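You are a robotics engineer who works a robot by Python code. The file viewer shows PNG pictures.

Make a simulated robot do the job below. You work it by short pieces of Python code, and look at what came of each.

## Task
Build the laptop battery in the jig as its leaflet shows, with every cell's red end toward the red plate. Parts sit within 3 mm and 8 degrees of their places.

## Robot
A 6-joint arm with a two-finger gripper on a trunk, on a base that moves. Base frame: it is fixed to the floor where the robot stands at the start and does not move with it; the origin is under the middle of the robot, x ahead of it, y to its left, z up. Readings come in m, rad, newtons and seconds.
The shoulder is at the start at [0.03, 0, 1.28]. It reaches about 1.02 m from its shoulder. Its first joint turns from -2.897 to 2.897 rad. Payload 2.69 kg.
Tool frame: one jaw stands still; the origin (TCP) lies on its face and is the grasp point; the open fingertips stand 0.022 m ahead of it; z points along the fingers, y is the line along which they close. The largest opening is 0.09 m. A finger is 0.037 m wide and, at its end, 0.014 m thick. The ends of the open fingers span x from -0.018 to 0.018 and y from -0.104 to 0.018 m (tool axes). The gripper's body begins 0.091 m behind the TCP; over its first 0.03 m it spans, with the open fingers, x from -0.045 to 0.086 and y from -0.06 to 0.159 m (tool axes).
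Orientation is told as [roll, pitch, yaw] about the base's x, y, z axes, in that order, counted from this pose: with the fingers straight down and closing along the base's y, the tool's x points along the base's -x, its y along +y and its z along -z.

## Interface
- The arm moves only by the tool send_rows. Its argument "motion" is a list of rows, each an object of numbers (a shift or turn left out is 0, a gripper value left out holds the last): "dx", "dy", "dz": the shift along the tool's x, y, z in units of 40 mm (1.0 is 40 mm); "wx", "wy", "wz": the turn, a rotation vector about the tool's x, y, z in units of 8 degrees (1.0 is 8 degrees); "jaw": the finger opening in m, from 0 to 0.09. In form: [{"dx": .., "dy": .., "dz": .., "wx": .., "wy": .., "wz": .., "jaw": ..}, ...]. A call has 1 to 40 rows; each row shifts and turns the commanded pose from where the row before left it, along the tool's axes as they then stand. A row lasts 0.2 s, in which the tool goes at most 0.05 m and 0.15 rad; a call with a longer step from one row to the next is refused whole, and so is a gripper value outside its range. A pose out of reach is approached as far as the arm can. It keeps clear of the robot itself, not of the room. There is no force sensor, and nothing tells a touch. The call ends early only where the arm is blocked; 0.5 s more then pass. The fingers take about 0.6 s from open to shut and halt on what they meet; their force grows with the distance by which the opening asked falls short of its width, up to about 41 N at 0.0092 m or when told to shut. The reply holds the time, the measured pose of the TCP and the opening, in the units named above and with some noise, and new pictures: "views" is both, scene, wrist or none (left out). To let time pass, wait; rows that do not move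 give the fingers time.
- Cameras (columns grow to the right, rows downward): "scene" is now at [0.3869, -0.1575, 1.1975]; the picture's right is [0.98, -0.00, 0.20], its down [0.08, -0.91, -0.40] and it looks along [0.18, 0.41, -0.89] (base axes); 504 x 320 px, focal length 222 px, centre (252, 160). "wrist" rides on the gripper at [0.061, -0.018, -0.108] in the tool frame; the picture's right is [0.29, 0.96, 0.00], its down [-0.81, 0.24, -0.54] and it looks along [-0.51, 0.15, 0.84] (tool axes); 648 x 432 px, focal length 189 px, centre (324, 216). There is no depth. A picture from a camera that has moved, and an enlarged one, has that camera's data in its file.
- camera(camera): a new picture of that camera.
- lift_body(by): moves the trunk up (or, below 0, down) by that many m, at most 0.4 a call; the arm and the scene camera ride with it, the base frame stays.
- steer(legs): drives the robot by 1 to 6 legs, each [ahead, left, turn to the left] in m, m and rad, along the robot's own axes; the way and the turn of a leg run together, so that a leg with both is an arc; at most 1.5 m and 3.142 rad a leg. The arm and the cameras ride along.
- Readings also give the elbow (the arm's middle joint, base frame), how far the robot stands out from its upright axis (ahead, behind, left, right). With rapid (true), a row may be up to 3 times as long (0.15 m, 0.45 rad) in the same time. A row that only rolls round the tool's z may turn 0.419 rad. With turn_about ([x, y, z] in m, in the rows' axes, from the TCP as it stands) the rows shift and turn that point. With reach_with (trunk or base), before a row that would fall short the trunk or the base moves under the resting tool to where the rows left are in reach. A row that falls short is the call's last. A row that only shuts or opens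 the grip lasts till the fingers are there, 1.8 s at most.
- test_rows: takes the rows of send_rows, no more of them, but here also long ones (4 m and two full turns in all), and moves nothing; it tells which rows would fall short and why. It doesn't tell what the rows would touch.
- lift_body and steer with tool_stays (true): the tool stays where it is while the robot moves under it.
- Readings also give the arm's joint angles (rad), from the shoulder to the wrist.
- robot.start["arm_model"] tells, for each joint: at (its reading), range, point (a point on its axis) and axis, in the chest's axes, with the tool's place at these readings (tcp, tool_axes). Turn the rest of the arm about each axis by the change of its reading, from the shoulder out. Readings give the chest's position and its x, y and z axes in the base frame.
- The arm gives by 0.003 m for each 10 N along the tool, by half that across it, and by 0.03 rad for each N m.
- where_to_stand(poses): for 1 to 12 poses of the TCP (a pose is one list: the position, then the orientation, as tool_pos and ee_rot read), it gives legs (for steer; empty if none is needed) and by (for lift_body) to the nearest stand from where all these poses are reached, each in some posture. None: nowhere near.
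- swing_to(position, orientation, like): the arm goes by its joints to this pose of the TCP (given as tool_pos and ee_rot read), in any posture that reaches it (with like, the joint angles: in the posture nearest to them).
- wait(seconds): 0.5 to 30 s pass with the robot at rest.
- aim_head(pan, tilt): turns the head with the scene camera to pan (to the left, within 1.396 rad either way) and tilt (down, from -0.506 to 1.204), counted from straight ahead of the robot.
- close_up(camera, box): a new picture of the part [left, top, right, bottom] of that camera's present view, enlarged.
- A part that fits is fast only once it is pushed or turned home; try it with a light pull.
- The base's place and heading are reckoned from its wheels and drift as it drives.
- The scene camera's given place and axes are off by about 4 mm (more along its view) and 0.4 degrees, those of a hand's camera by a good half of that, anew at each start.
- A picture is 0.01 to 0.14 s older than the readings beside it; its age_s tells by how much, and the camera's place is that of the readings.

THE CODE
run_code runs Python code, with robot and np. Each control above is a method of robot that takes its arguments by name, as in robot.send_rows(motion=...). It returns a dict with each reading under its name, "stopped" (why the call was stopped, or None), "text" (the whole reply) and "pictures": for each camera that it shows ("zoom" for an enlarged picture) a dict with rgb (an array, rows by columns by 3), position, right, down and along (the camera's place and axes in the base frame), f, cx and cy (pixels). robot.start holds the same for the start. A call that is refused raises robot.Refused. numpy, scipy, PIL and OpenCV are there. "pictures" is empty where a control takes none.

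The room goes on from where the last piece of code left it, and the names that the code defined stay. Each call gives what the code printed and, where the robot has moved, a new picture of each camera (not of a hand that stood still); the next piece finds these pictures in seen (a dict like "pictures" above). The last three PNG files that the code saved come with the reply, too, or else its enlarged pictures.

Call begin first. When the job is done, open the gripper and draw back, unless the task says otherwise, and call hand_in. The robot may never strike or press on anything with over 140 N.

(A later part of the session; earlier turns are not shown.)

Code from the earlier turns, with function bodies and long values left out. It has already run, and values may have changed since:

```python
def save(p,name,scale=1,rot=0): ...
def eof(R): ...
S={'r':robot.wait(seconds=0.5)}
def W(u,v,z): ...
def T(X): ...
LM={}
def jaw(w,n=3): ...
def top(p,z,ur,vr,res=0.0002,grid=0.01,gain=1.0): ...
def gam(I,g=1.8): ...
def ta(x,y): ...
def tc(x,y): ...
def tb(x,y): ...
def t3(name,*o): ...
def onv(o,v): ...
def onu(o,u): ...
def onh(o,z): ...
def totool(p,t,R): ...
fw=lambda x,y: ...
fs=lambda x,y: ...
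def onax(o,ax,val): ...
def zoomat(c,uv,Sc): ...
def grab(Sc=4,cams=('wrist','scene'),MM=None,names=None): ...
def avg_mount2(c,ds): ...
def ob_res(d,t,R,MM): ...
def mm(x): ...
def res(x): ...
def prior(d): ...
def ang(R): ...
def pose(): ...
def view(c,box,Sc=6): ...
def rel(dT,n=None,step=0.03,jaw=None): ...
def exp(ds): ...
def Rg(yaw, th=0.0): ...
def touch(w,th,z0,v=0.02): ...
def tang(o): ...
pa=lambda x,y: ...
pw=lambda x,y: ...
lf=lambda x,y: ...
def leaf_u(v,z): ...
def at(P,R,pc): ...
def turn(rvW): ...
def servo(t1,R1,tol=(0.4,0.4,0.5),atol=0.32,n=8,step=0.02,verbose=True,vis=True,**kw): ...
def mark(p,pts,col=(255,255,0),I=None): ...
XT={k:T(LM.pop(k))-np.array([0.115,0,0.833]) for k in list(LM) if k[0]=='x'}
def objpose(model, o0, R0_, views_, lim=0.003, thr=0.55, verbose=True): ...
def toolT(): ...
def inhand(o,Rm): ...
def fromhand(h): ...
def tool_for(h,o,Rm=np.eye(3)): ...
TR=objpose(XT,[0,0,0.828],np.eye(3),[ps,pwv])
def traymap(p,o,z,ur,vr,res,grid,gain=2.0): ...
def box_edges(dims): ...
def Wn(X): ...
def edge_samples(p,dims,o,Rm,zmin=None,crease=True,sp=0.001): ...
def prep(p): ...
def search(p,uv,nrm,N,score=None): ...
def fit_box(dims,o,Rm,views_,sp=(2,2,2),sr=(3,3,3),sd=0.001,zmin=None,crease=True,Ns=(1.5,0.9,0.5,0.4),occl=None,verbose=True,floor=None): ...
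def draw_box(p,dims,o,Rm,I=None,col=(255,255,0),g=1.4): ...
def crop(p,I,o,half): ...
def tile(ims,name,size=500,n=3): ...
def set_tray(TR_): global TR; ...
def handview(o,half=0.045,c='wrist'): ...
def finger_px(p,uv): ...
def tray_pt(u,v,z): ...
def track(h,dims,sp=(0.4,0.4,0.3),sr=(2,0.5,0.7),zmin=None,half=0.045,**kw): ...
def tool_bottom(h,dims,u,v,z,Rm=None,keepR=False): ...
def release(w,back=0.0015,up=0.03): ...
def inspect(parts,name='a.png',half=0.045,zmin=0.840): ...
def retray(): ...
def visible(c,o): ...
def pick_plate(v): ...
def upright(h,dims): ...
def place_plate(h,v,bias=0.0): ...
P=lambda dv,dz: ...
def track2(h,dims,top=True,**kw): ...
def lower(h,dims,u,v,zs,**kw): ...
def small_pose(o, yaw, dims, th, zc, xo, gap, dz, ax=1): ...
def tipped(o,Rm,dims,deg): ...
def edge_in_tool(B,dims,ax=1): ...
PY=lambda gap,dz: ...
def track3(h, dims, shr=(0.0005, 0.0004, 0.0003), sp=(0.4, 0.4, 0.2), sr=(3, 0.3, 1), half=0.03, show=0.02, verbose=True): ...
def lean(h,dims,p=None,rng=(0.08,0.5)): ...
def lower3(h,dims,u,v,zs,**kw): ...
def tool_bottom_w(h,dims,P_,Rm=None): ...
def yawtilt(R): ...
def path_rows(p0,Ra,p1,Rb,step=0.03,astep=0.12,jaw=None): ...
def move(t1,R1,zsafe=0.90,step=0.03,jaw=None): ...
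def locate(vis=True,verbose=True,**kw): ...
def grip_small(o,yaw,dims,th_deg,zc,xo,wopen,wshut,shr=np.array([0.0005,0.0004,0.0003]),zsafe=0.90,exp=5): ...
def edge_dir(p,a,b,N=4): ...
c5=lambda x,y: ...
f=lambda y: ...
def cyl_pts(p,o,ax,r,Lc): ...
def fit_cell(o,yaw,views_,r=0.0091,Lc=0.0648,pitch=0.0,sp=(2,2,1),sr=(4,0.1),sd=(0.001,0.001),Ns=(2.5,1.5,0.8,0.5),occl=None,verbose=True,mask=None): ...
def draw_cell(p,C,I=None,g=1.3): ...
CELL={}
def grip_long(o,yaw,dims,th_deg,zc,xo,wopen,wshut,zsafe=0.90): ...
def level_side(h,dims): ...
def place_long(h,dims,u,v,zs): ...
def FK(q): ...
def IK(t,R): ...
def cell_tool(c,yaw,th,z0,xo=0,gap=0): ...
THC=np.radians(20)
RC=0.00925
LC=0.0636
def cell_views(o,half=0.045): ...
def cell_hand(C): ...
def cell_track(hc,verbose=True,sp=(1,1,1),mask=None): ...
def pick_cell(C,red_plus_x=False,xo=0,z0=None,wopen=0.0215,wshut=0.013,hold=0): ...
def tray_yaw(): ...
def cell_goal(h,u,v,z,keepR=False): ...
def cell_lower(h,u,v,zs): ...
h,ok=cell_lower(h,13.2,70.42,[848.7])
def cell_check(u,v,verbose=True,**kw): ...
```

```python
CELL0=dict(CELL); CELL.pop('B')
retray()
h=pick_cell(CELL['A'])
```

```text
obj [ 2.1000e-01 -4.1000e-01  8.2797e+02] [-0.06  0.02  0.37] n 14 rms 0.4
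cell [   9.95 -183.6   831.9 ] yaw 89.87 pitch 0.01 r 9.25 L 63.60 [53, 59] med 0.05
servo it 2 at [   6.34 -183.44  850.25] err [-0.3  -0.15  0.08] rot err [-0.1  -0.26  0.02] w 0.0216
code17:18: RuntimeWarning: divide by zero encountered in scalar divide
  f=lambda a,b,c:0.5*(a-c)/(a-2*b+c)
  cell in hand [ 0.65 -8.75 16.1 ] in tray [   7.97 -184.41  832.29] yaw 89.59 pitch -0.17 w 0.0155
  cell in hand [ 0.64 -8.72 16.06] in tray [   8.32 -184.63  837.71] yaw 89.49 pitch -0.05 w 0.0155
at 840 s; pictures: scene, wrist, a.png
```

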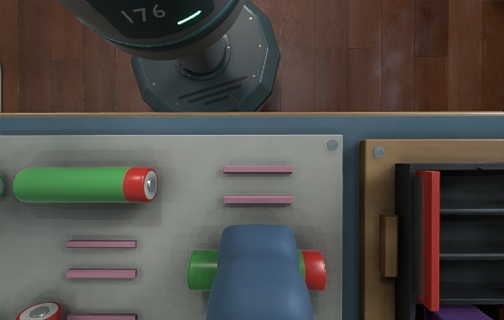

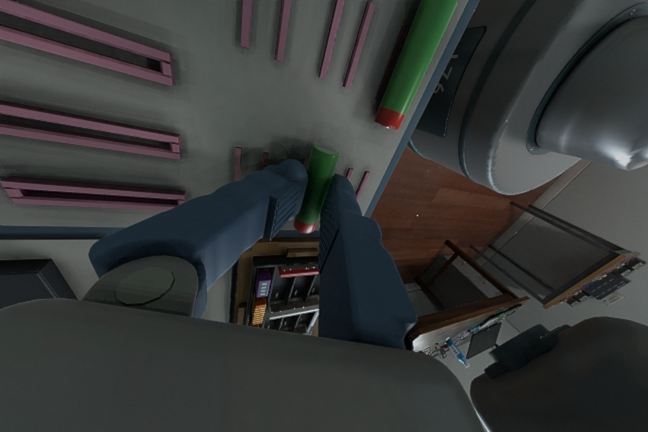

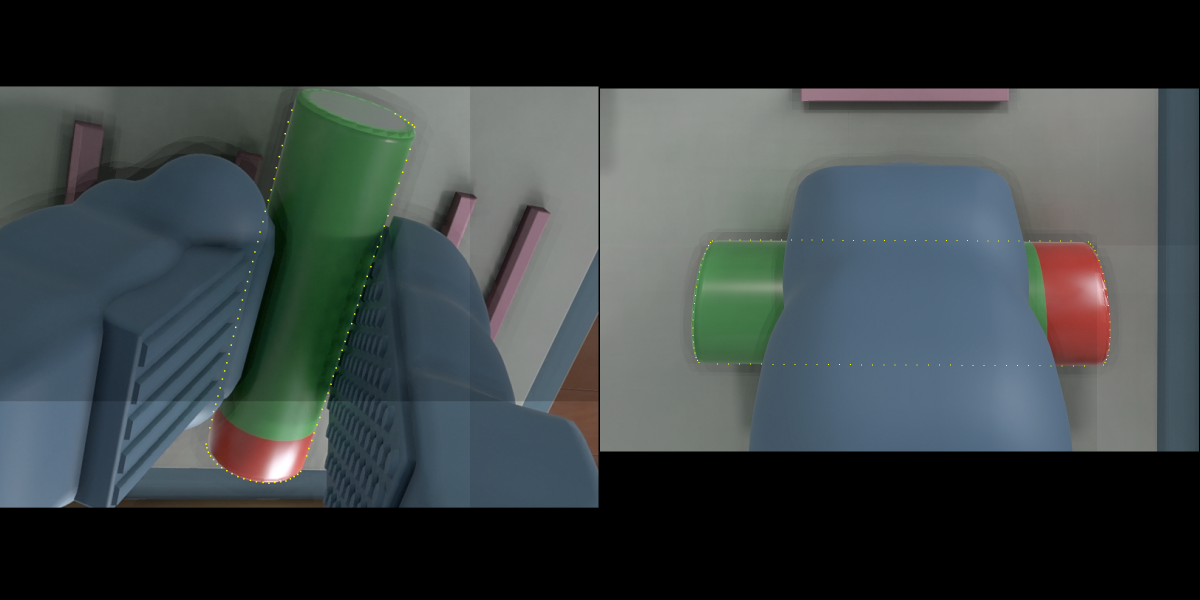

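```python
import warnings; warnings.filterwarnings('ignore')
def carry_cell(h,u,v):
    rel([0,0,0.03],step=0.01)
    y=yawtilt(pose()[1])[0]
    if y>0.5: move(W(0.02,-0.12,0.92),Rg(0,THC),zsafe=0.91)
    move(*cell_goal(h,u,v,872),zsafe=0.91); locate(verbose=False)
    h,x=cell_track(h)
    servo(*cell_goal(h,u,v,866),tol=(0.6,0.4,0.8)); h,x=cell_track(h)
    return h
def cell_lower(h,u,v,zs,gate=(0.9,0.6)):
    for z in zs:
        t1,_=cell_goal(h,u,v,z,keepR=True); d=T(t1)-toolT()[0]; d[:2]=np.clip(d[:2]*0.7,-0.0007,0.0007)
        rel(d,n=1); locate(verbose=False)
        h2,x=cell_track(h)
        if x[2]-z>1.5 or np.linalg.norm(h2[0]-h[0])>0.0008 or np.linalg.norm(h2[1]-h[1])>0.02: print('check: held up or slipped'); return h2,False
        for i in range(3):
            if z>853 and (abs(x[0]-u)>gate[0] or abs(x[1]-v)>gate[1]):
                t1,_=cell_goal(h,u,v,x[2],keepR=True); d=T(t1)-toolT()[0]; d[2]=0; d[:2]=np.where(abs(d[:2])>0.0004,d[:2]*0.8,0); rel(d,n=1); locate(verbose=False); h2,x=cell_track(h)
    S['x']=x
    return h,True
def let_go(u,v,w=0.020):
    jaw(w,3); rel([0,0,0.03],step=0.01); rel([-0.035 if u>0 else -0.025,0,0.0]); locate(verbose=False)
    tile(cell_check(u,v),'a.png',700)
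CELL.pop('A'); 
h=carry_cell(h,-9,70.42); LM.pop('x7',None)
h,ok=cell_lower(h,-9,70.42,[862,859,855,851.5,848.7]); tile(S['trk'],'a.png',700)
```

```text
cell in hand [ 0.62 -8.64 16.19] in tray [ -8.65  70.11 870.07] yaw -89.54 pitch 0.22 w 0.0155
servo it 8 at [ -6.22  69.08 884.93] err [-0.43  0.27 -0.76] rot err [ 0.19  0.08 -0.01] w 0.0155
  cell in hand [ 0.61 -8.65 16.2 ] in tray [ -8.51  70.12 866.73] yaw -90.04 pitch 0.26 w 0.0155
  cell in hand [ 0.66 -8.65 16.19] in tray [ -8.37  71.67 862.08] yaw -90.03 pitch 0.32 w 0.0155
  cell in hand [ 0.65 -8.65 16.18] in tray [ -8.72  70.8  861.52] yaw -90.03 pitch 0.34 w 0.0155
  cell in hand [ 0.69 -8.64 16.16] in tray [ -9.07  69.94 858.95] yaw -90.03 pitch 0.33 w 0.0155
  cell in hand [ 0.7  -8.65 16.17] in tray [ -8.82  70.35 854.19] yaw -90.01 pitch 0.36 w 0.0155
  cell in hand [ 0.7  -8.64 16.19] in tray [ -9.19  70.46 851.55] yaw -90.02 pitch 0.34 w 0.0155
  cell in hand [ 0.73 -8.64 16.16] in tray [ -9.35  70.62 849.19] yaw -90.05 pitch 0.39 w 0.0155
at 864 s; pictures: scene, wrist, a.png
```

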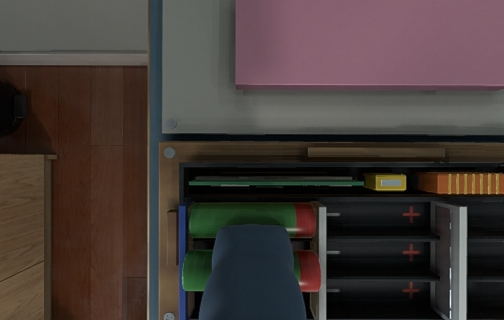

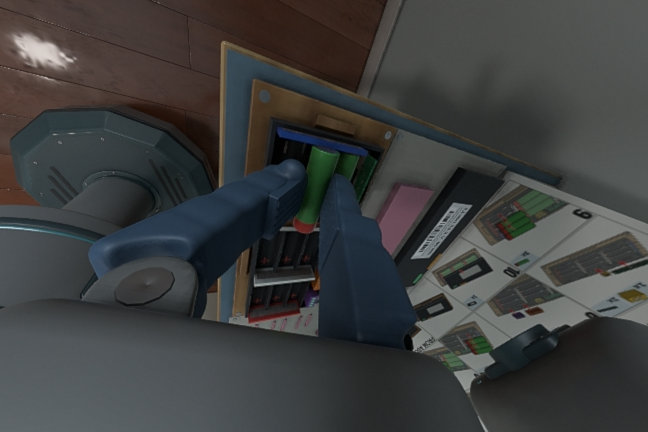

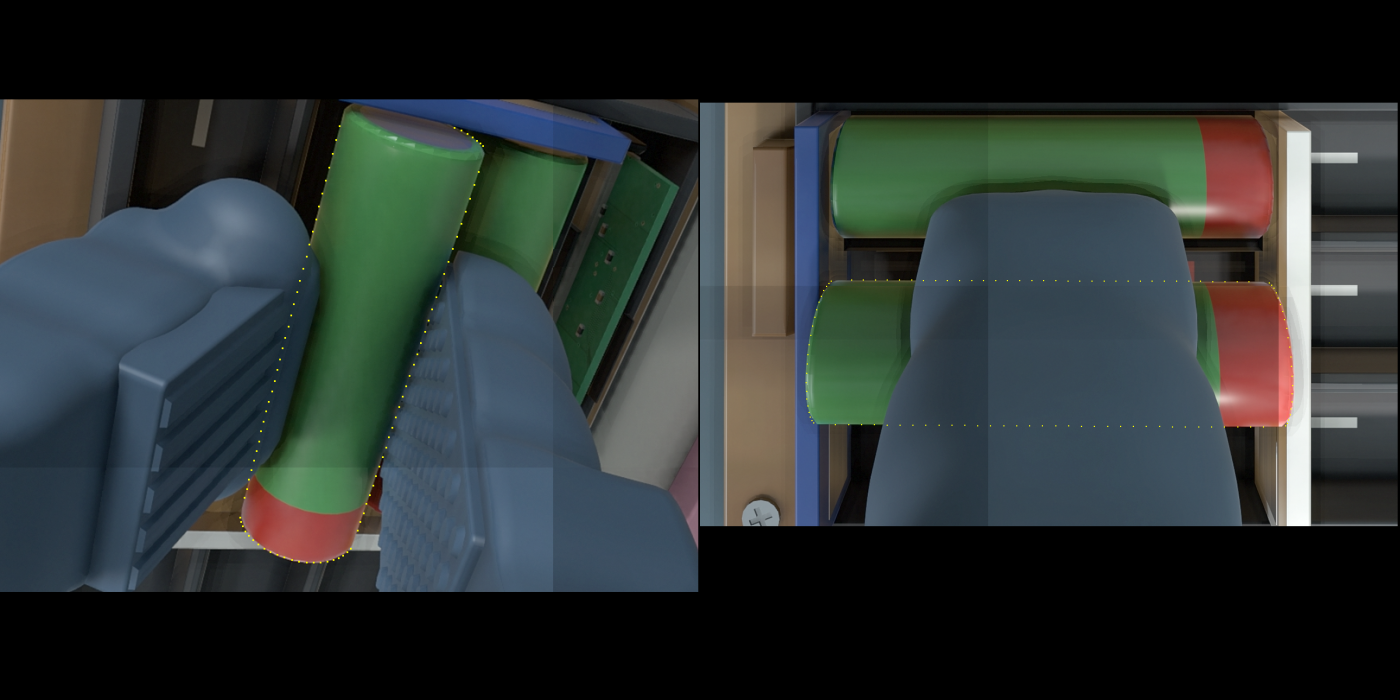

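```python
h,ok=cell_lower(h,-9,70.42,[848.2])
let_go(-9,70)
import shutil; shutil.copy('a.png','b.png')
retray()
h=pick_cell(CELL['C'])
```

```text
cell in hand [ 0.73 -8.63 16.17] in tray [ -9.14  70.84 847.91] yaw -90.01 pitch 0.37 w 0.0155
seat -9 70 cell [ -8.57  70.67 838.79] yaw -90.05 pitch -0.42
obj [ 2.0000e-01 -4.7000e-01  8.2784e+02] [-0.09 -0.02  0.4 ] n 12 rms 0.5
cell [ -31.89 -272.64  831.89] yaw 89.90 pitch -0.04 r 9.25 L 63.60 [53, 57] med 0.06
servo it 2 at [ -35.93 -272.18  850.29] err [ 0.12 -0.46  0.04] rot err [ 0.   -0.27  0.26] w 0.0217
  cell in hand [ 0.36 -8.68 15.83] in tray [ -34.91 -271.8   832.68] yaw 89.69 pitch -0.11 w 0.0153
  cell in hand [ 0.33 -8.65 15.91] in tray [ -34.94 -272.82  836.18] yaw 89.87 pitch -0.10 w 0.0153
at 889 s; pictures: scene, wrist, b.png, a.png
```

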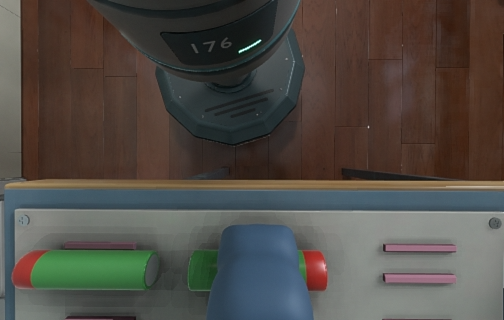

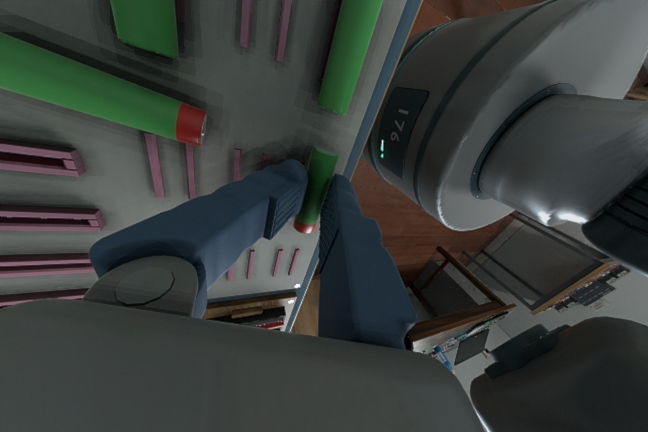

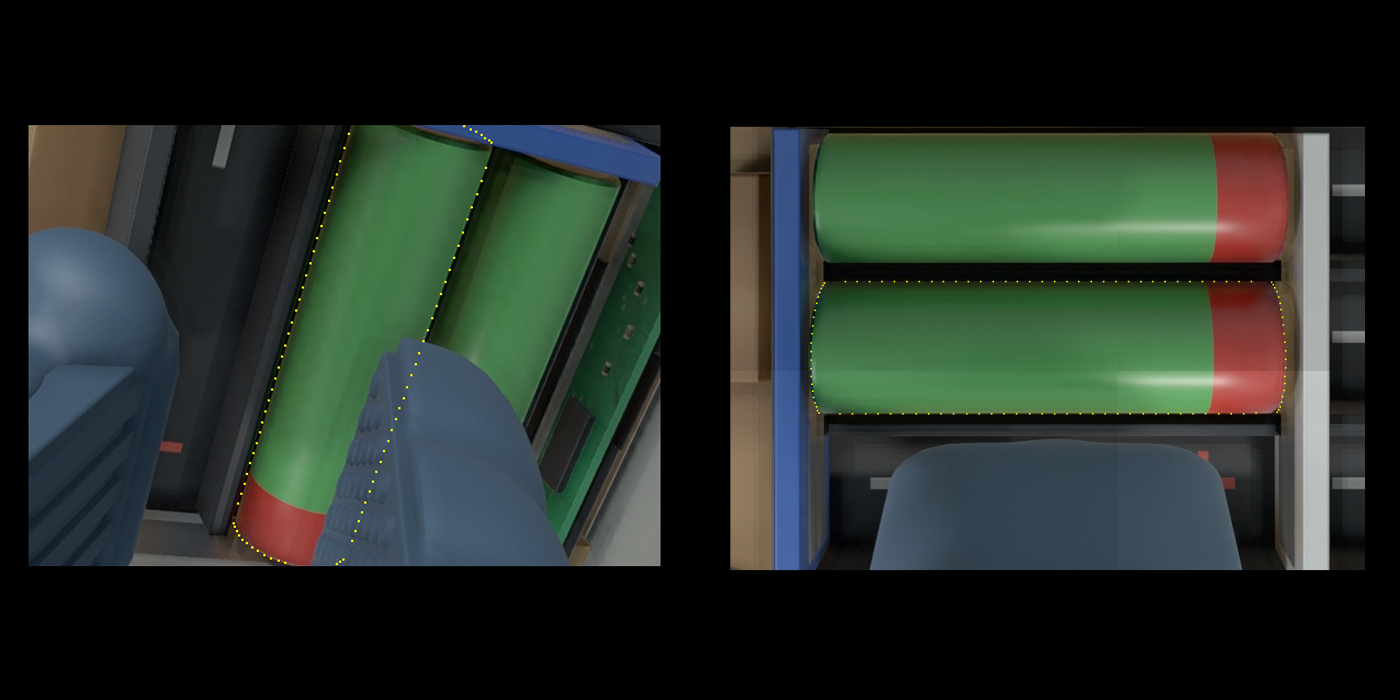

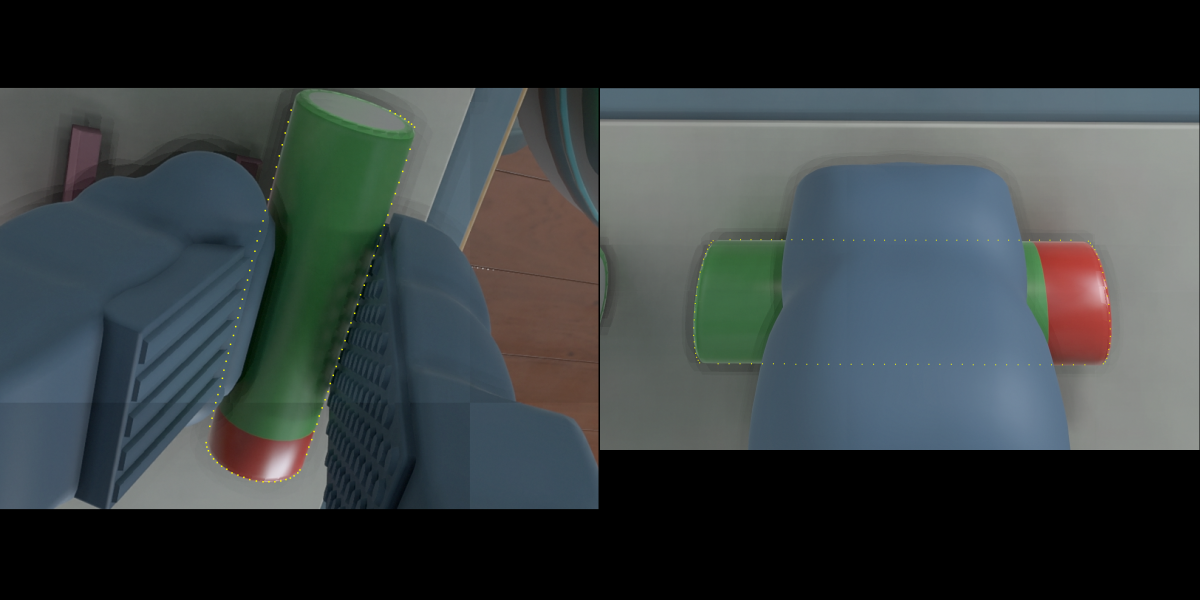

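```python
CELL.pop('C')
h=carry_cell(h,-31.2,70.42); LM.pop('x6',None)
h,ok=cell_lower(h,-31.2,70.42,[862,859,855,851.5,848.3]); tile(S['trk'],'b.png',700)
if ok and abs(S['x'][0]+31.2)<1 and S['x'][2]<849.5:
    jaw(0.020,3); rel([0,0,0.03],step=0.01); rel([-0.025,0,0.0]); locate(verbose=False); tile(cell_check(-31.2,70),'a.png',700)
```

```text
cell in hand [-0.34 -7.73 13.5 ] in tray [-32.71  69.72 876.33] yaw -89.10 pitch 1.00 w 0.0123
servo it 2 at [-28.93  69.92 880.98] err [0.09 0.15 0.36] rot err [ 0.2  -0.19  0.05] w 0.0123
  cell in hand [-0.35 -8.53 13.9 ] in tray [-31.85  70.3  864.98] yaw -90.09 pitch 0.54 w 0.0123
  cell in hand [ 0.17 -8.31 12.79] in tray [-30.81  71.03 863.2 ] yaw -90.17 pitch 0.21 w 0.0123
check: held up or slipped
at 902 s; pictures: scene, wrist, b.png
```

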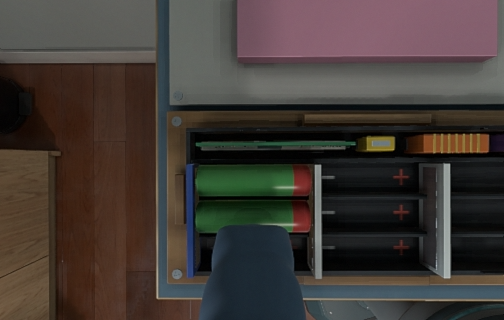

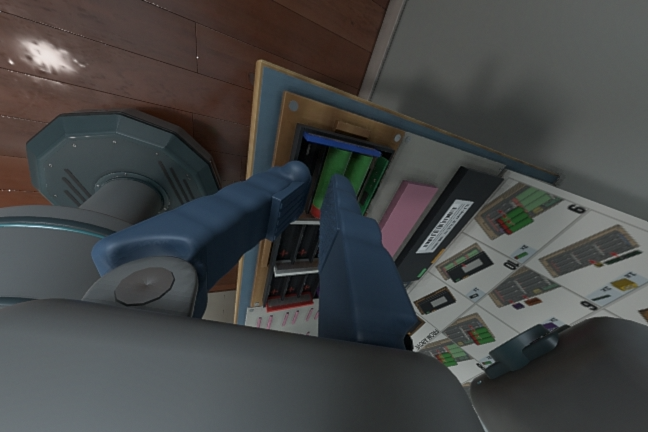

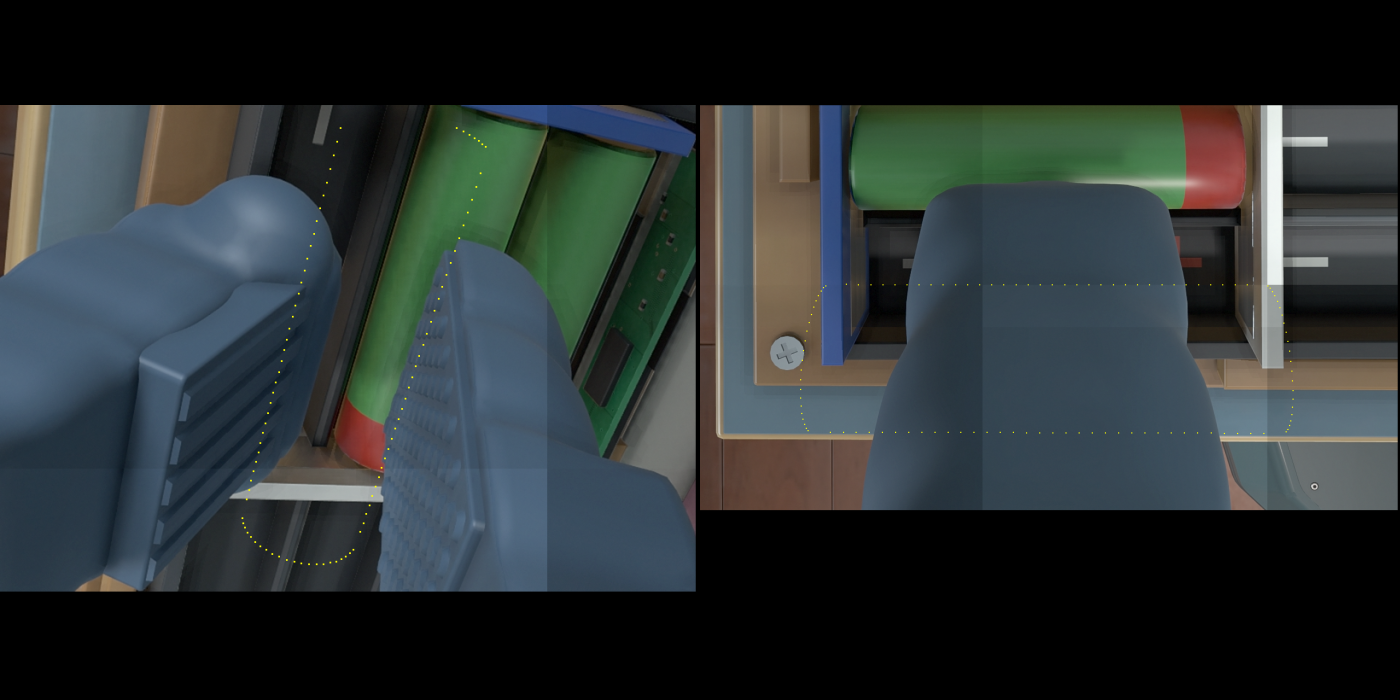

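```python
LM['x6']=W(*(TR[0]+TR[1]@XT['x6']))
rel([0,0,0.06],step=0.02)
move(W(-0.02,-0.12,1.03),Rg(-np.pi/2,np.radians(15)),zsafe=1.0); locate()
p=view('scene',[0,0,504,320],3); save(p,'a.png')
p=view('wrist',[0,0,648,432],2); save(p,'b.png')
save(np.zeros((4,4,3),np.uint8),'z.png')
```

```text
loc [ -20.57 -121.3  1029.25] [ 1.501e+01  5.000e-02 -9.032e+01] n 24 rms 0.6 corr [-0.1 -0.8 -0.4] w 0.0123 dropped []
at 906 s; pictures: scene, wrist, a.png, b.png
```

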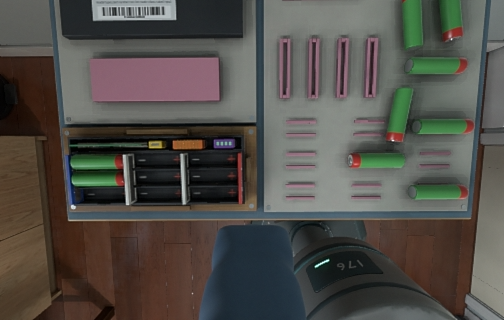

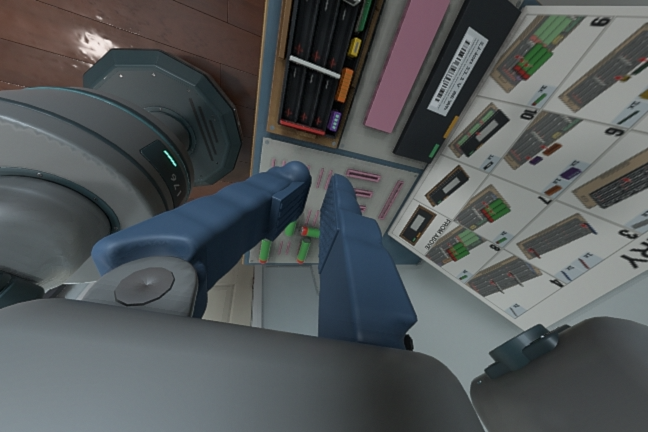

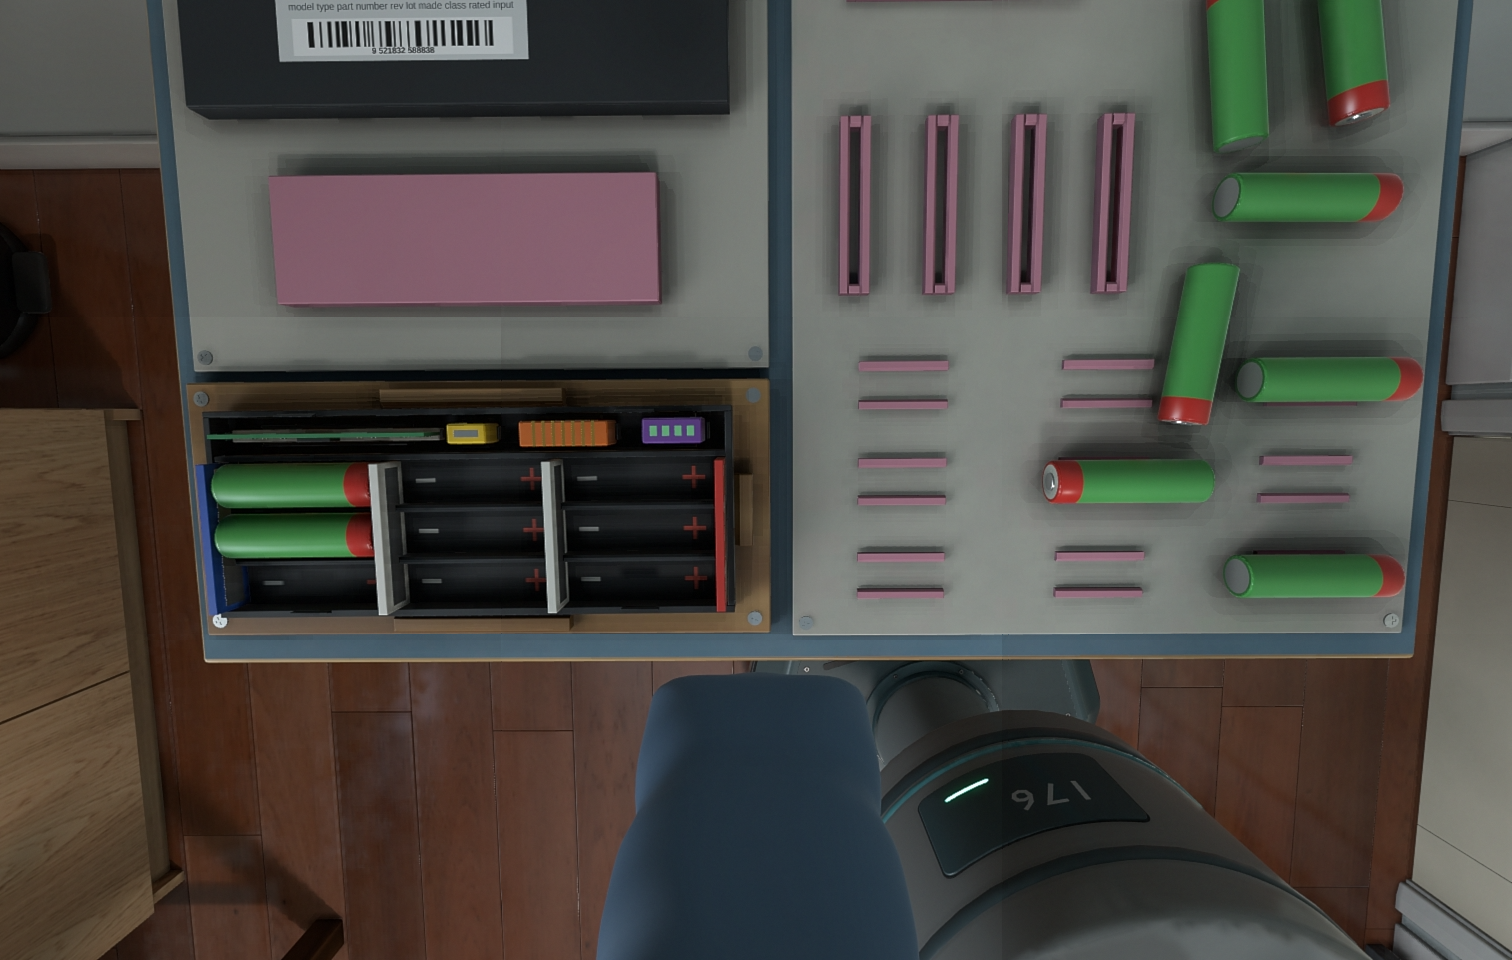

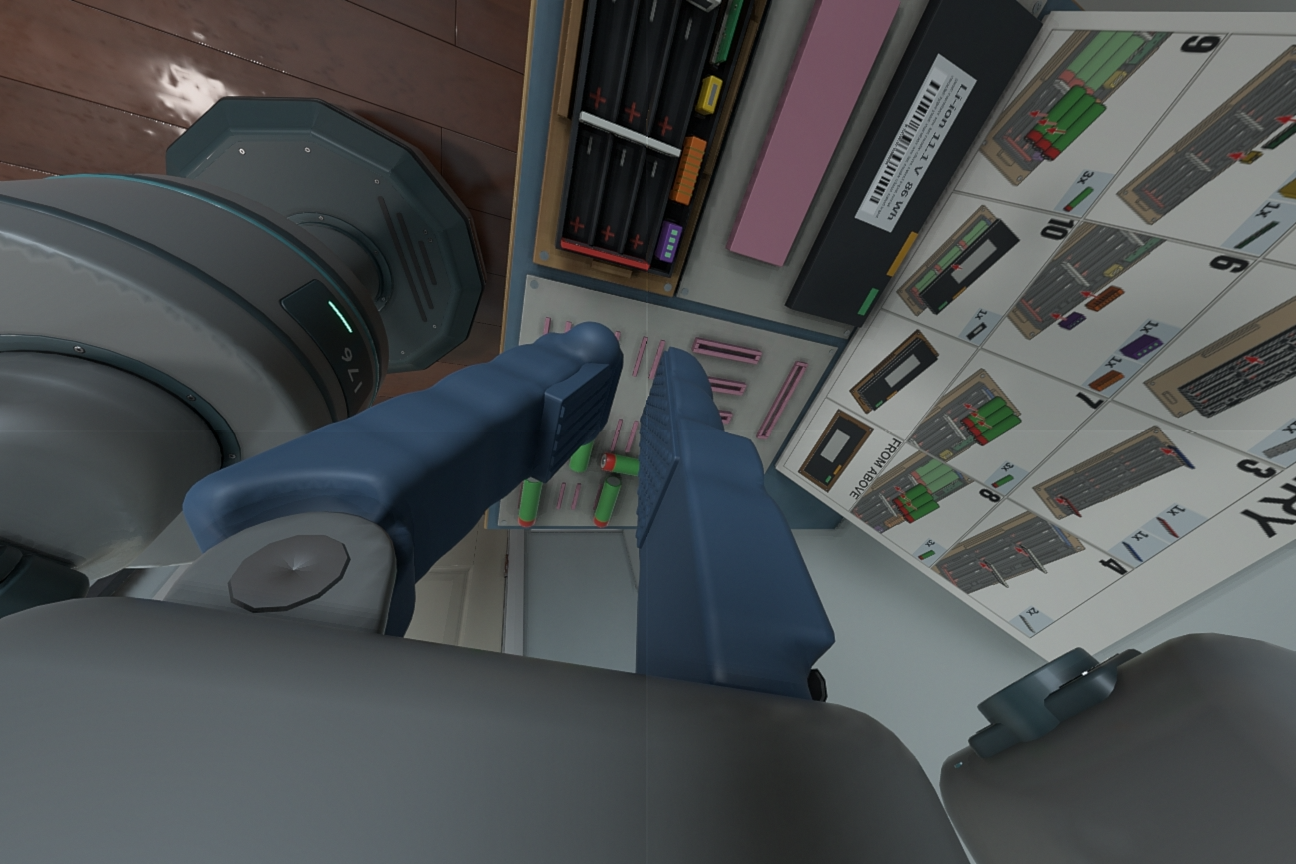

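```python
move(W(0.02,-0.29,0.97),Rg(-np.pi/2+0.35,np.radians(15)),zsafe=0.97); locate()
ims=[]
CELL['C']=(np.array([0.0102,-0.272,0.83185]),np.array([0,1.,0]),RC,LC)
for k in sorted(CELL):
    C=CELL[k]; a=np.arctan2(C[1][1],C[1][0]); vs=[handview(C[0],0.05,'scene')] if visible('scene',C[0]) else []
    if not vs: print(k,'not visible'); continue
    print(k,np.round(C[0]*1000,1),end=' ')
    C2=fit_cell(C[0],a,vs,r=RC,Lc=LC,sp=(3,3,0.1),sr=(2,0.1),Ns=(4,2.5,1.5,0.8) if k=='C' else (2,1.2,0.8),occl=finger_px)
    if k=='C': CELL[k]=C2
    ims.append(crop(vs[0],draw_cell(vs[0],C2),C[0],0.05))
tile(ims,'a.png',400,4)
```

```text
loc [  18.33 -287.59  971.42] [ 15.1   -0.07 -69.86] n 11 rms 0.4 corr [-0.8 -0.2  0.1] w 0.0123 dropped ['sx2', 'sx1']
C [  10.2 -272.   831.8] cell [  11.23 -273.71  831.83] yaw 90.03 pitch -0.00 r 9.25 L 63.60 [69] med 0.03
D [ -30.3 -359.7  831.8] cell [ -30.32 -359.61  831.77] yaw -89.98 pitch -0.01 r 9.25 L 63.60 [65] med 0.06
E [  53.8 -359.6  831.7] cell [  53.76 -359.7   831.69] yaw -90.01 pitch -0.06 r 9.25 L 63.60 [96] med 0.03
F [  67.9 -305.2  831.8] cell [  67.88 -305.16  831.88] yaw 171.62 pitch 0.00 r 9.25 L 63.60 [112] med 0.04
G [ 127.7 -345.4  831.8] cell [ 127.68 -345.32  831.77] yaw -90.62 pitch -0.05 r 9.25 L 63.60 [96] med 0.04
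H [ 180.7 -314.7  831.6] cell [ 180.34 -314.66  831.6 ] yaw 6.31 pitch -0.01 r 9.25 L 63.60 [74] med 0.02
I [ 190.7 -359.7  831.8] cell [ 190.91 -359.6   831.78] yaw -170.01 pitch 0.02 r 9.25 L 63.60 [79] med 0.05
at 909 s; pictures: scene, wrist, a.png
```

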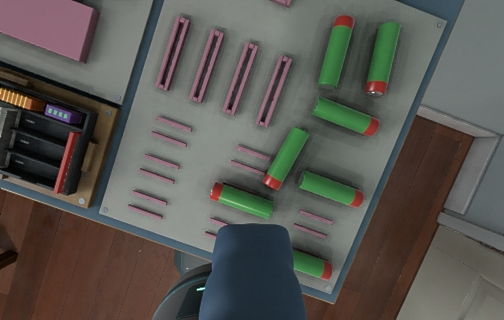

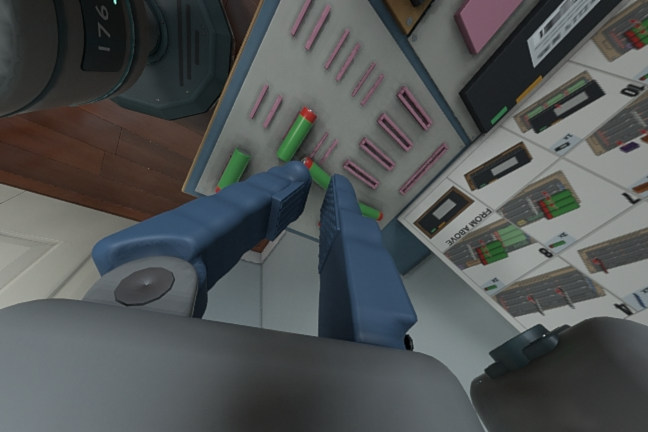

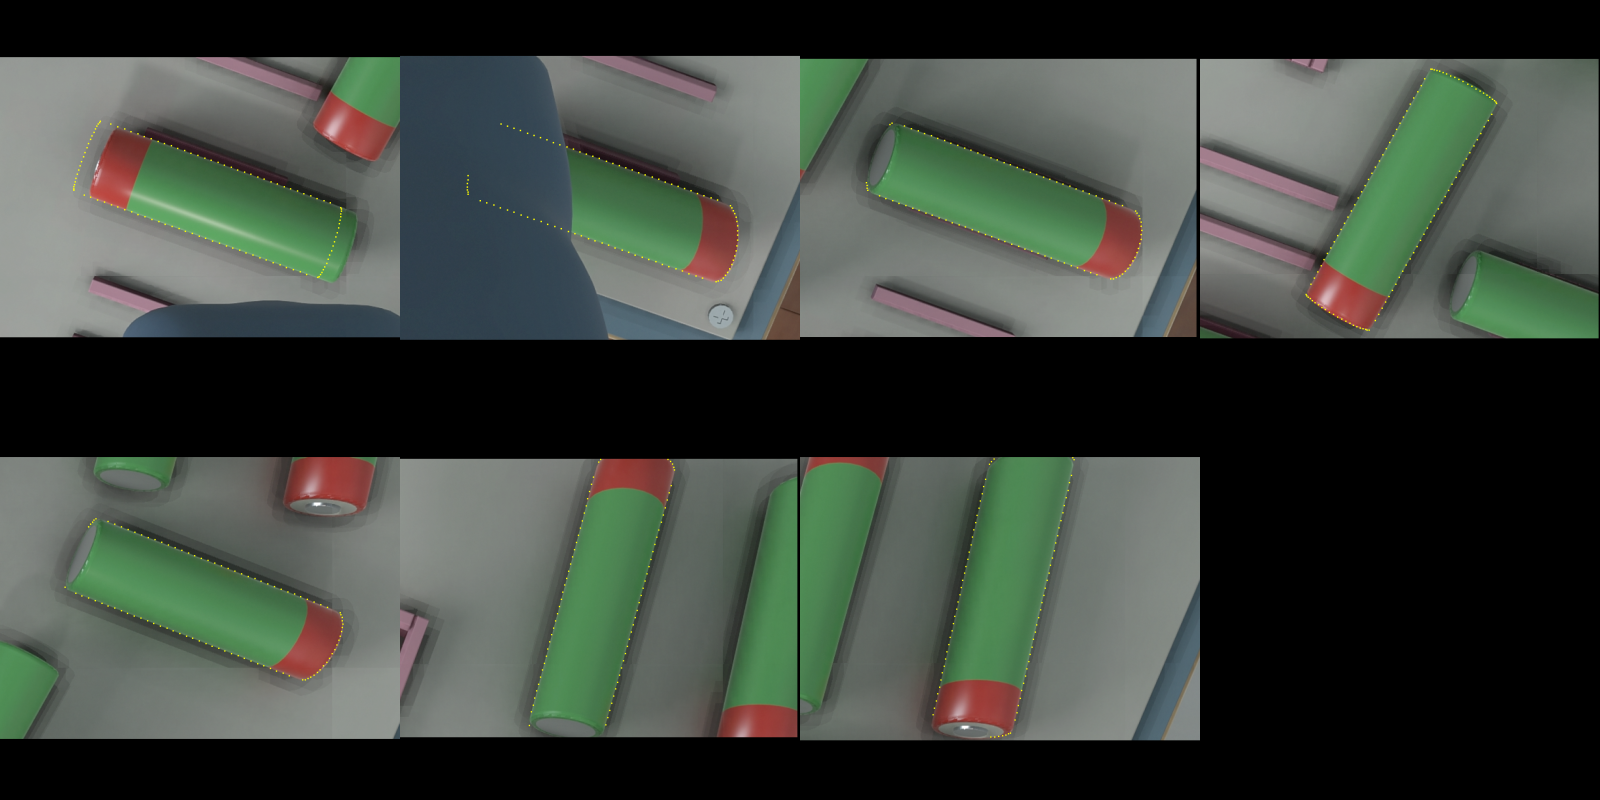

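```python
C=CELL['C']; o=np.array([0.0112,-0.2778,0.83185]); CELL['C']=fit_cell(o,np.pi/2,[handview(o,0.05,'scene')],r=RC,Lc=LC,sp=(3,3,0.1),sr=(2,0.1),occl=finger_px)
def pick_cell(C,red_plus_x=False,xo=0,z0=12.5,th=np.radians(12.5),wopen=0.022,wshut=0.0135,hold=0):
    o=C[0].copy(); o[2]=0.83185; a=np.arctan2(C[1][1],C[1][0]); yaw=a+(np.pi if red_plus_x else 0)
    yaw=(yaw+2.4)%(2*np.pi)-2.4
    def P(gap,dz):
        y=np.array([-np.sin(yaw),np.cos(yaw),0]); return cell_tool(o+y*gap/1000+[0,0,dz/1000],yaw,th,z0,xo)
    ytol=lambda a,b,z:(abs(np.cos(yaw))*a+abs(np.sin(yaw))*b,abs(np.cos(yaw))*b+abs(np.sin(yaw))*a,z)
    move(*P(2.0,27),jaw=wopen); servo(*P(2.0,27),tol=(1,1,1.2),atol=0.35,verbose=False)
    C2=fit_cell(o,a,cell_views(o),r=RC,Lc=LC,sp=(1.5,1.5,0.1),sr=(2,0.1),occl=finger_px); o[:2]=C2[0][:2]; a2=np.arctan2(C2[1][1],C2[1][0]); yaw+=(a2-a+np.pi)%(2*np.pi)-np.pi
    servo(*P(2.0,14),tol=(0.7,0.7,1),verbose=False); servo(*P(1.8,4),tol=(0.8,0.8,0.8),verbose=False); servo(*P(1.0,0),tol=ytol(1.0,0.6,0.5))
    r=jaw(wshut,3); locate(verbose=False)
    h=(np.array([xo,-8.9,z0])/1000,np.array([1. if red_plus_x else -1,0,0])); h,_=cell_track(h)
    rel([0,0,0.005],n=2); locate(verbose=False); h,x=cell_track(h)
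    if hold: S['r']=robot.wait(seconds=hold); locate(verbose=False); h,x=cell_track(h)
    tile(S['trk'],'a.png',600)
    if x[2]<835 or S['r']['width']<0.0150: raise RuntimeError('cell not held')
    return h
h=pick_cell(CELL['E'],hold=4)
```

```text
cell [  11.23 -277.75  831.85] yaw 90.01 pitch -0.00 r 9.25 L 63.60 [112] med 0.03
cell [  53.83 -359.85  831.83] yaw -90.08 pitch -0.03 r 9.25 L 63.60 [62, 58] med 0.04
servo it 1 at [  61.58 -359.58  846.15] err [-0.42 -0.28 -0.1 ] rot err [-0.08  0.09  0.05] w 0.0215
  cell in hand [ 0.25 -8.54 12.51] in tray [  52.84 -359.97  832.76] yaw -90.38 pitch -0.20 w 0.0163
  cell in hand [ 0.18 -8.51 12.52] in tray [  52.54 -359.54  837.38] yaw -90.27 pitch -0.29 w 0.0163
  cell in hand [ 0.18 -8.5  12.53] in tray [  52.56 -359.51  837.31] yaw -90.25 pitch -0.32 w 0.0163
at 931 s; pictures: scene, wrist, a.png
```

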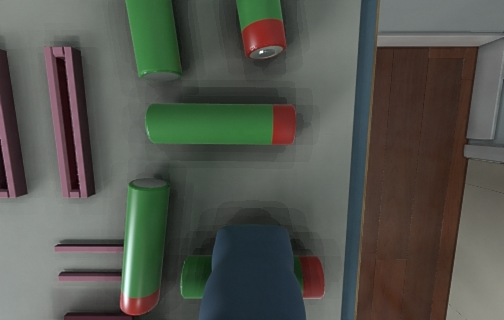

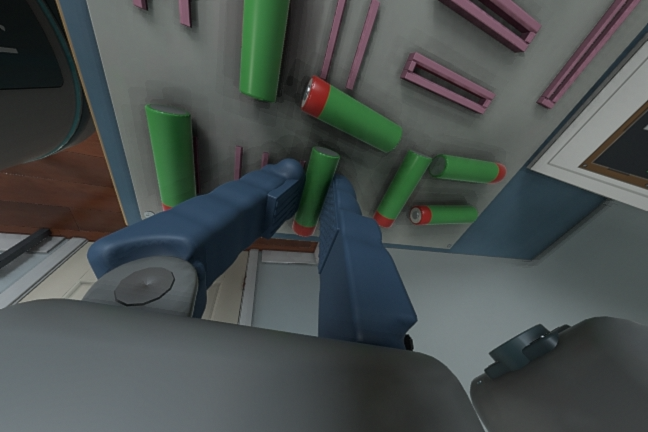

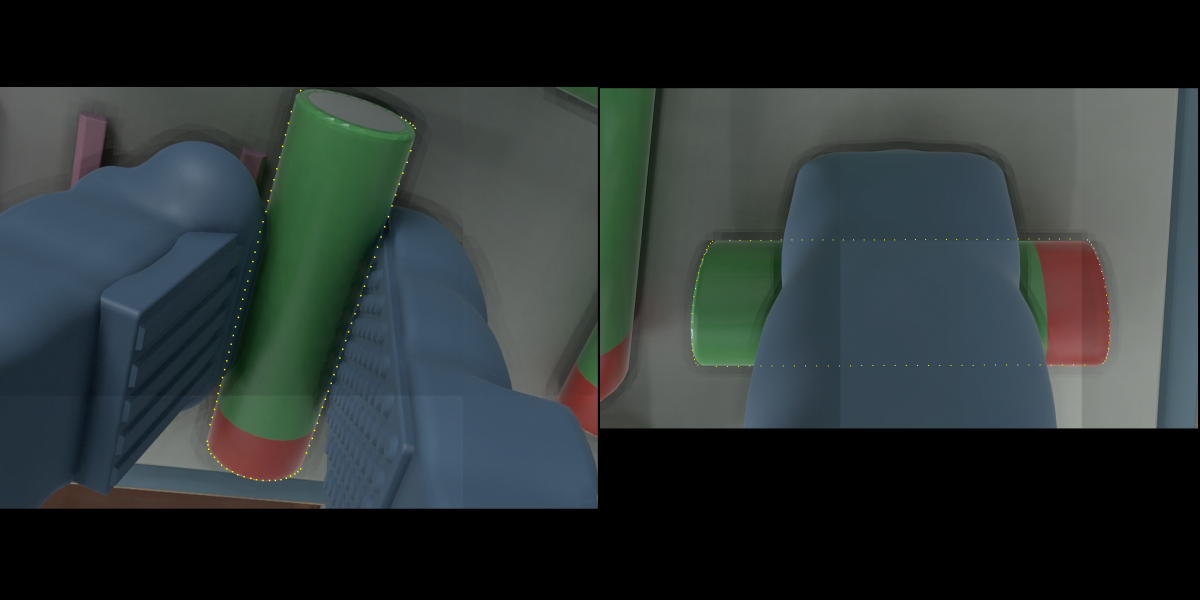

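```python
def held():
    if S['r']['width']<0.0148: raise RuntimeError('cell lost, w=%s'%S['r']['width'])
def carry_cell(h,u,v):
    rel([0,0,0.012],step=0.004); held(); rel([0,0,0.028],step=0.008); held()
    t,R=toolT(); y,a=yawtilt(pose()[1]); th=np.linalg.norm(a)
    move(W(0.075,min(t[1]+0.08,-0.2),0.895),Rg(y,th),zsafe=0.89,step=0.02); held()
    if y>0.5: move(W(0.085,-0.14,0.895),Rg(0,th),zsafe=0.89,step=0.02); held()
    move(W(0.085,-0.06,0.895),Rg(-np.pi/2,th),zsafe=0.89,step=0.02); held()
    move(*cell_goal(h,u,v,874),zsafe=0.885,step=0.02); held(); locate(verbose=False)
    h,x=cell_track(h)
    servo(*cell_goal(h,u,v,867),tol=(0.7,0.5,1.0),n=5); h,x=cell_track(h); held()
    return h
CELL.pop('E')
h=carry_cell(h,-31.2,70.42); LM.pop('x6',None)
h,ok=cell_lower(h,-31.2,70.42,[863,859.5,855.5,851.7]); tile(S['trk'],'b.png',700)
```

```text
cell in hand [ 0.16 -8.52 12.45] in tray [-31.74  70.98 874.48] yaw -90.12 pitch -0.25 w 0.0163
servo it 3 at [-27.43  69.35 880.99] err [-0.31  0.24  0.62] rot err [-0.12 -0.06 -0.15] w 0.0163
  cell in hand [ 0.12 -8.52 12.49] in tray [-30.91  70.18 866.35] yaw -90.12 pitch -0.23 w 0.0163
  cell in hand [ 0.17 -8.55 12.2 ] in tray [-30.8   70.43 863.15] yaw -89.86 pitch -0.80 w 0.0163
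  cell in hand [ 0.18 -8.54 12.22] in tray [-31.51  70.63 860.61] yaw -89.92 pitch -0.69 w 0.0163
  cell in hand [ 0.18 -8.52 12.41] in tray [-30.81  70.71 855.87] yaw -90.09 pitch -0.32 w 0.0163
  cell in hand [ 0.2  -8.51 12.43] in tray [-31.41  70.8  851.95] yaw -90.09 pitch -0.22 w 0.0163
at 948 s; pictures: scene, wrist, b.png
```

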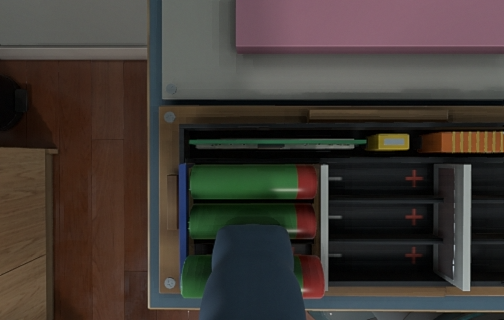

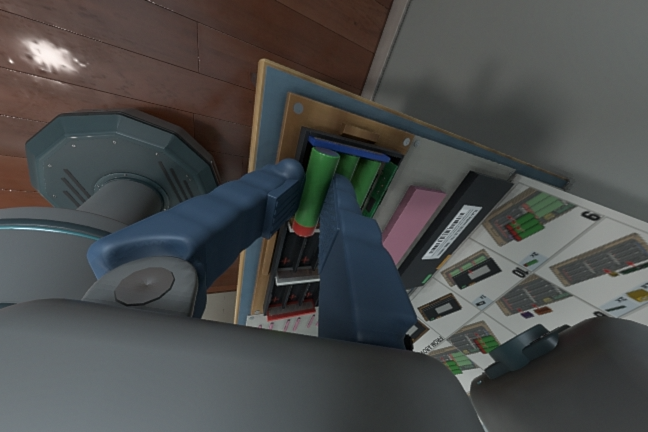

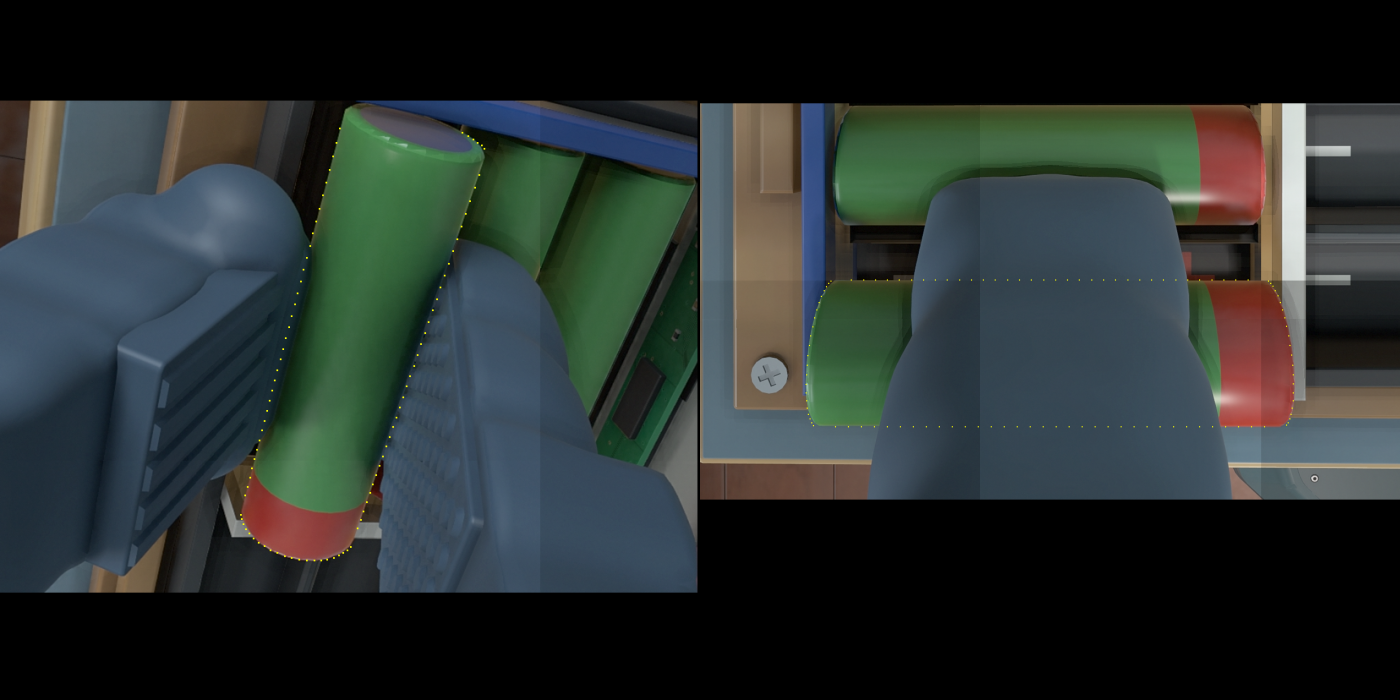

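```python
def let_go(u,v,w=0.0205,name='b.png'):
    jaw(w,3); rel([0,0,0.03],step=0.01); rel([-0.035 if u>0 else -0.028,0,0.0]); locate(verbose=False)
    tile(cell_check(u,v),name,700)
let_go(-31.2,70)
retray()
```

```text
seat -31.2 70 cell [-30.61  70.85 838.63] yaw -90.04 pitch -0.05
obj [ 1.9000e-01 -4.2000e-01  8.2786e+02] [-0.07  0.02  0.39] n 9 rms 0.3
at 952 s; pictures: scene, wrist, b.png
```

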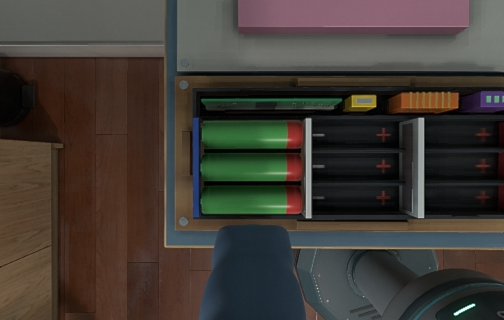

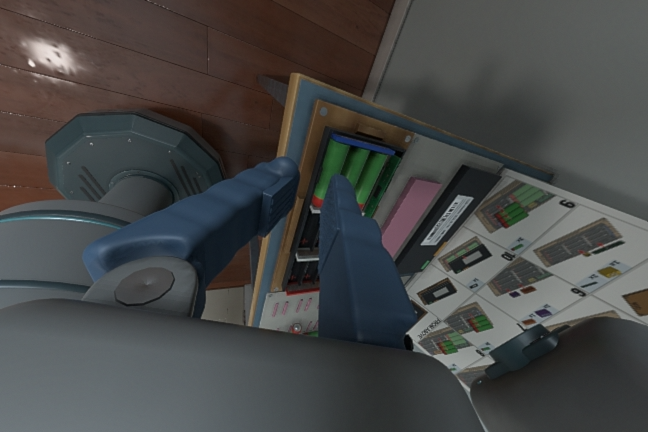

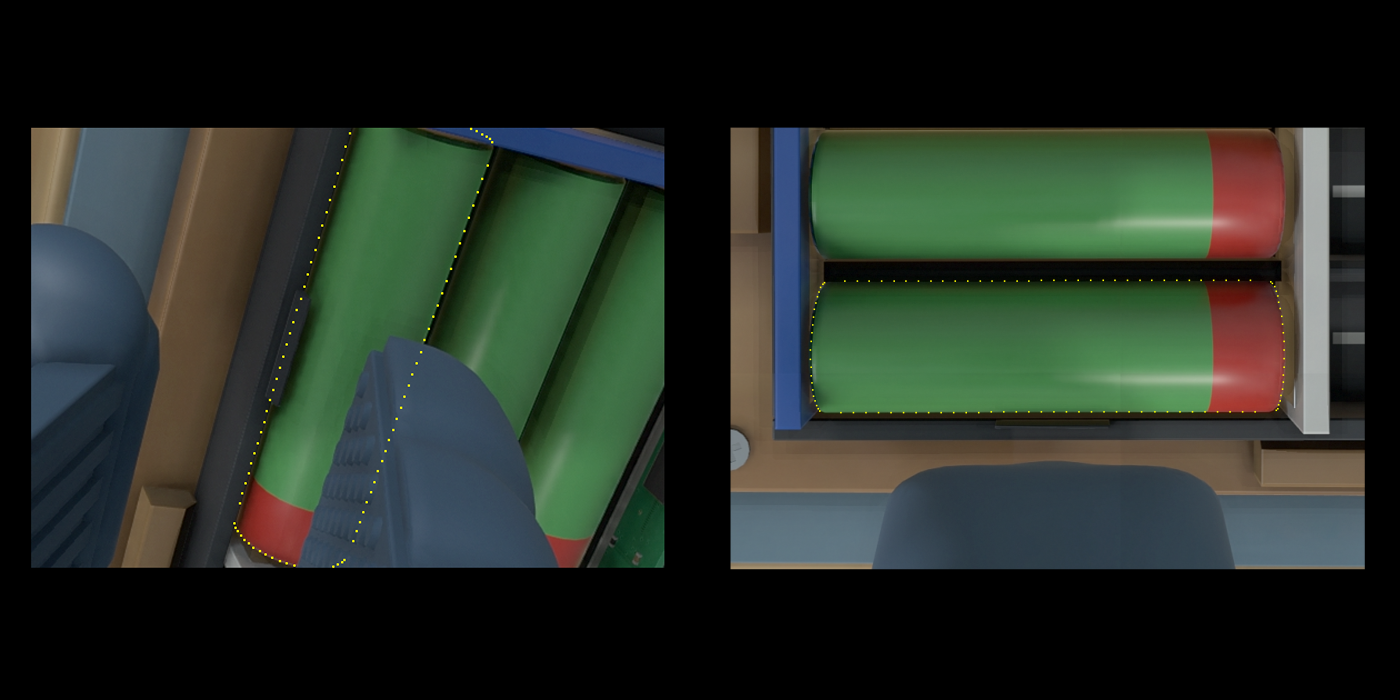

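```python
move(W(0.07,-0.12,0.91),Rg(0.5,np.radians(10)),zsafe=0.91)
h=pick_cell(CELL['F'],z0=13.0,th=np.radians(7))
```

```text
cell [  67.86 -305.14  831.73] yaw 171.63 pitch -0.01 r 9.25 L 63.60 [66, 61] med 0.04
servo it 2 at [  66.76 -313.92  846.37] err [-0.15  0.28 -0.49] rot err [ 0.05 -0.16  0.09] w 0.0218
  cell in hand [-0.28 -8.55 13.49] in tray [  65.16 -307.02  831.59] yaw 171.21 pitch 0.19 w 0.0162
  cell in hand [-0.29 -8.57 13.39] in tray [  65.49 -306.69  837.47] yaw 171.28 pitch -0.08 w 0.0162
at 976 s; pictures: scene, wrist, a.png
```

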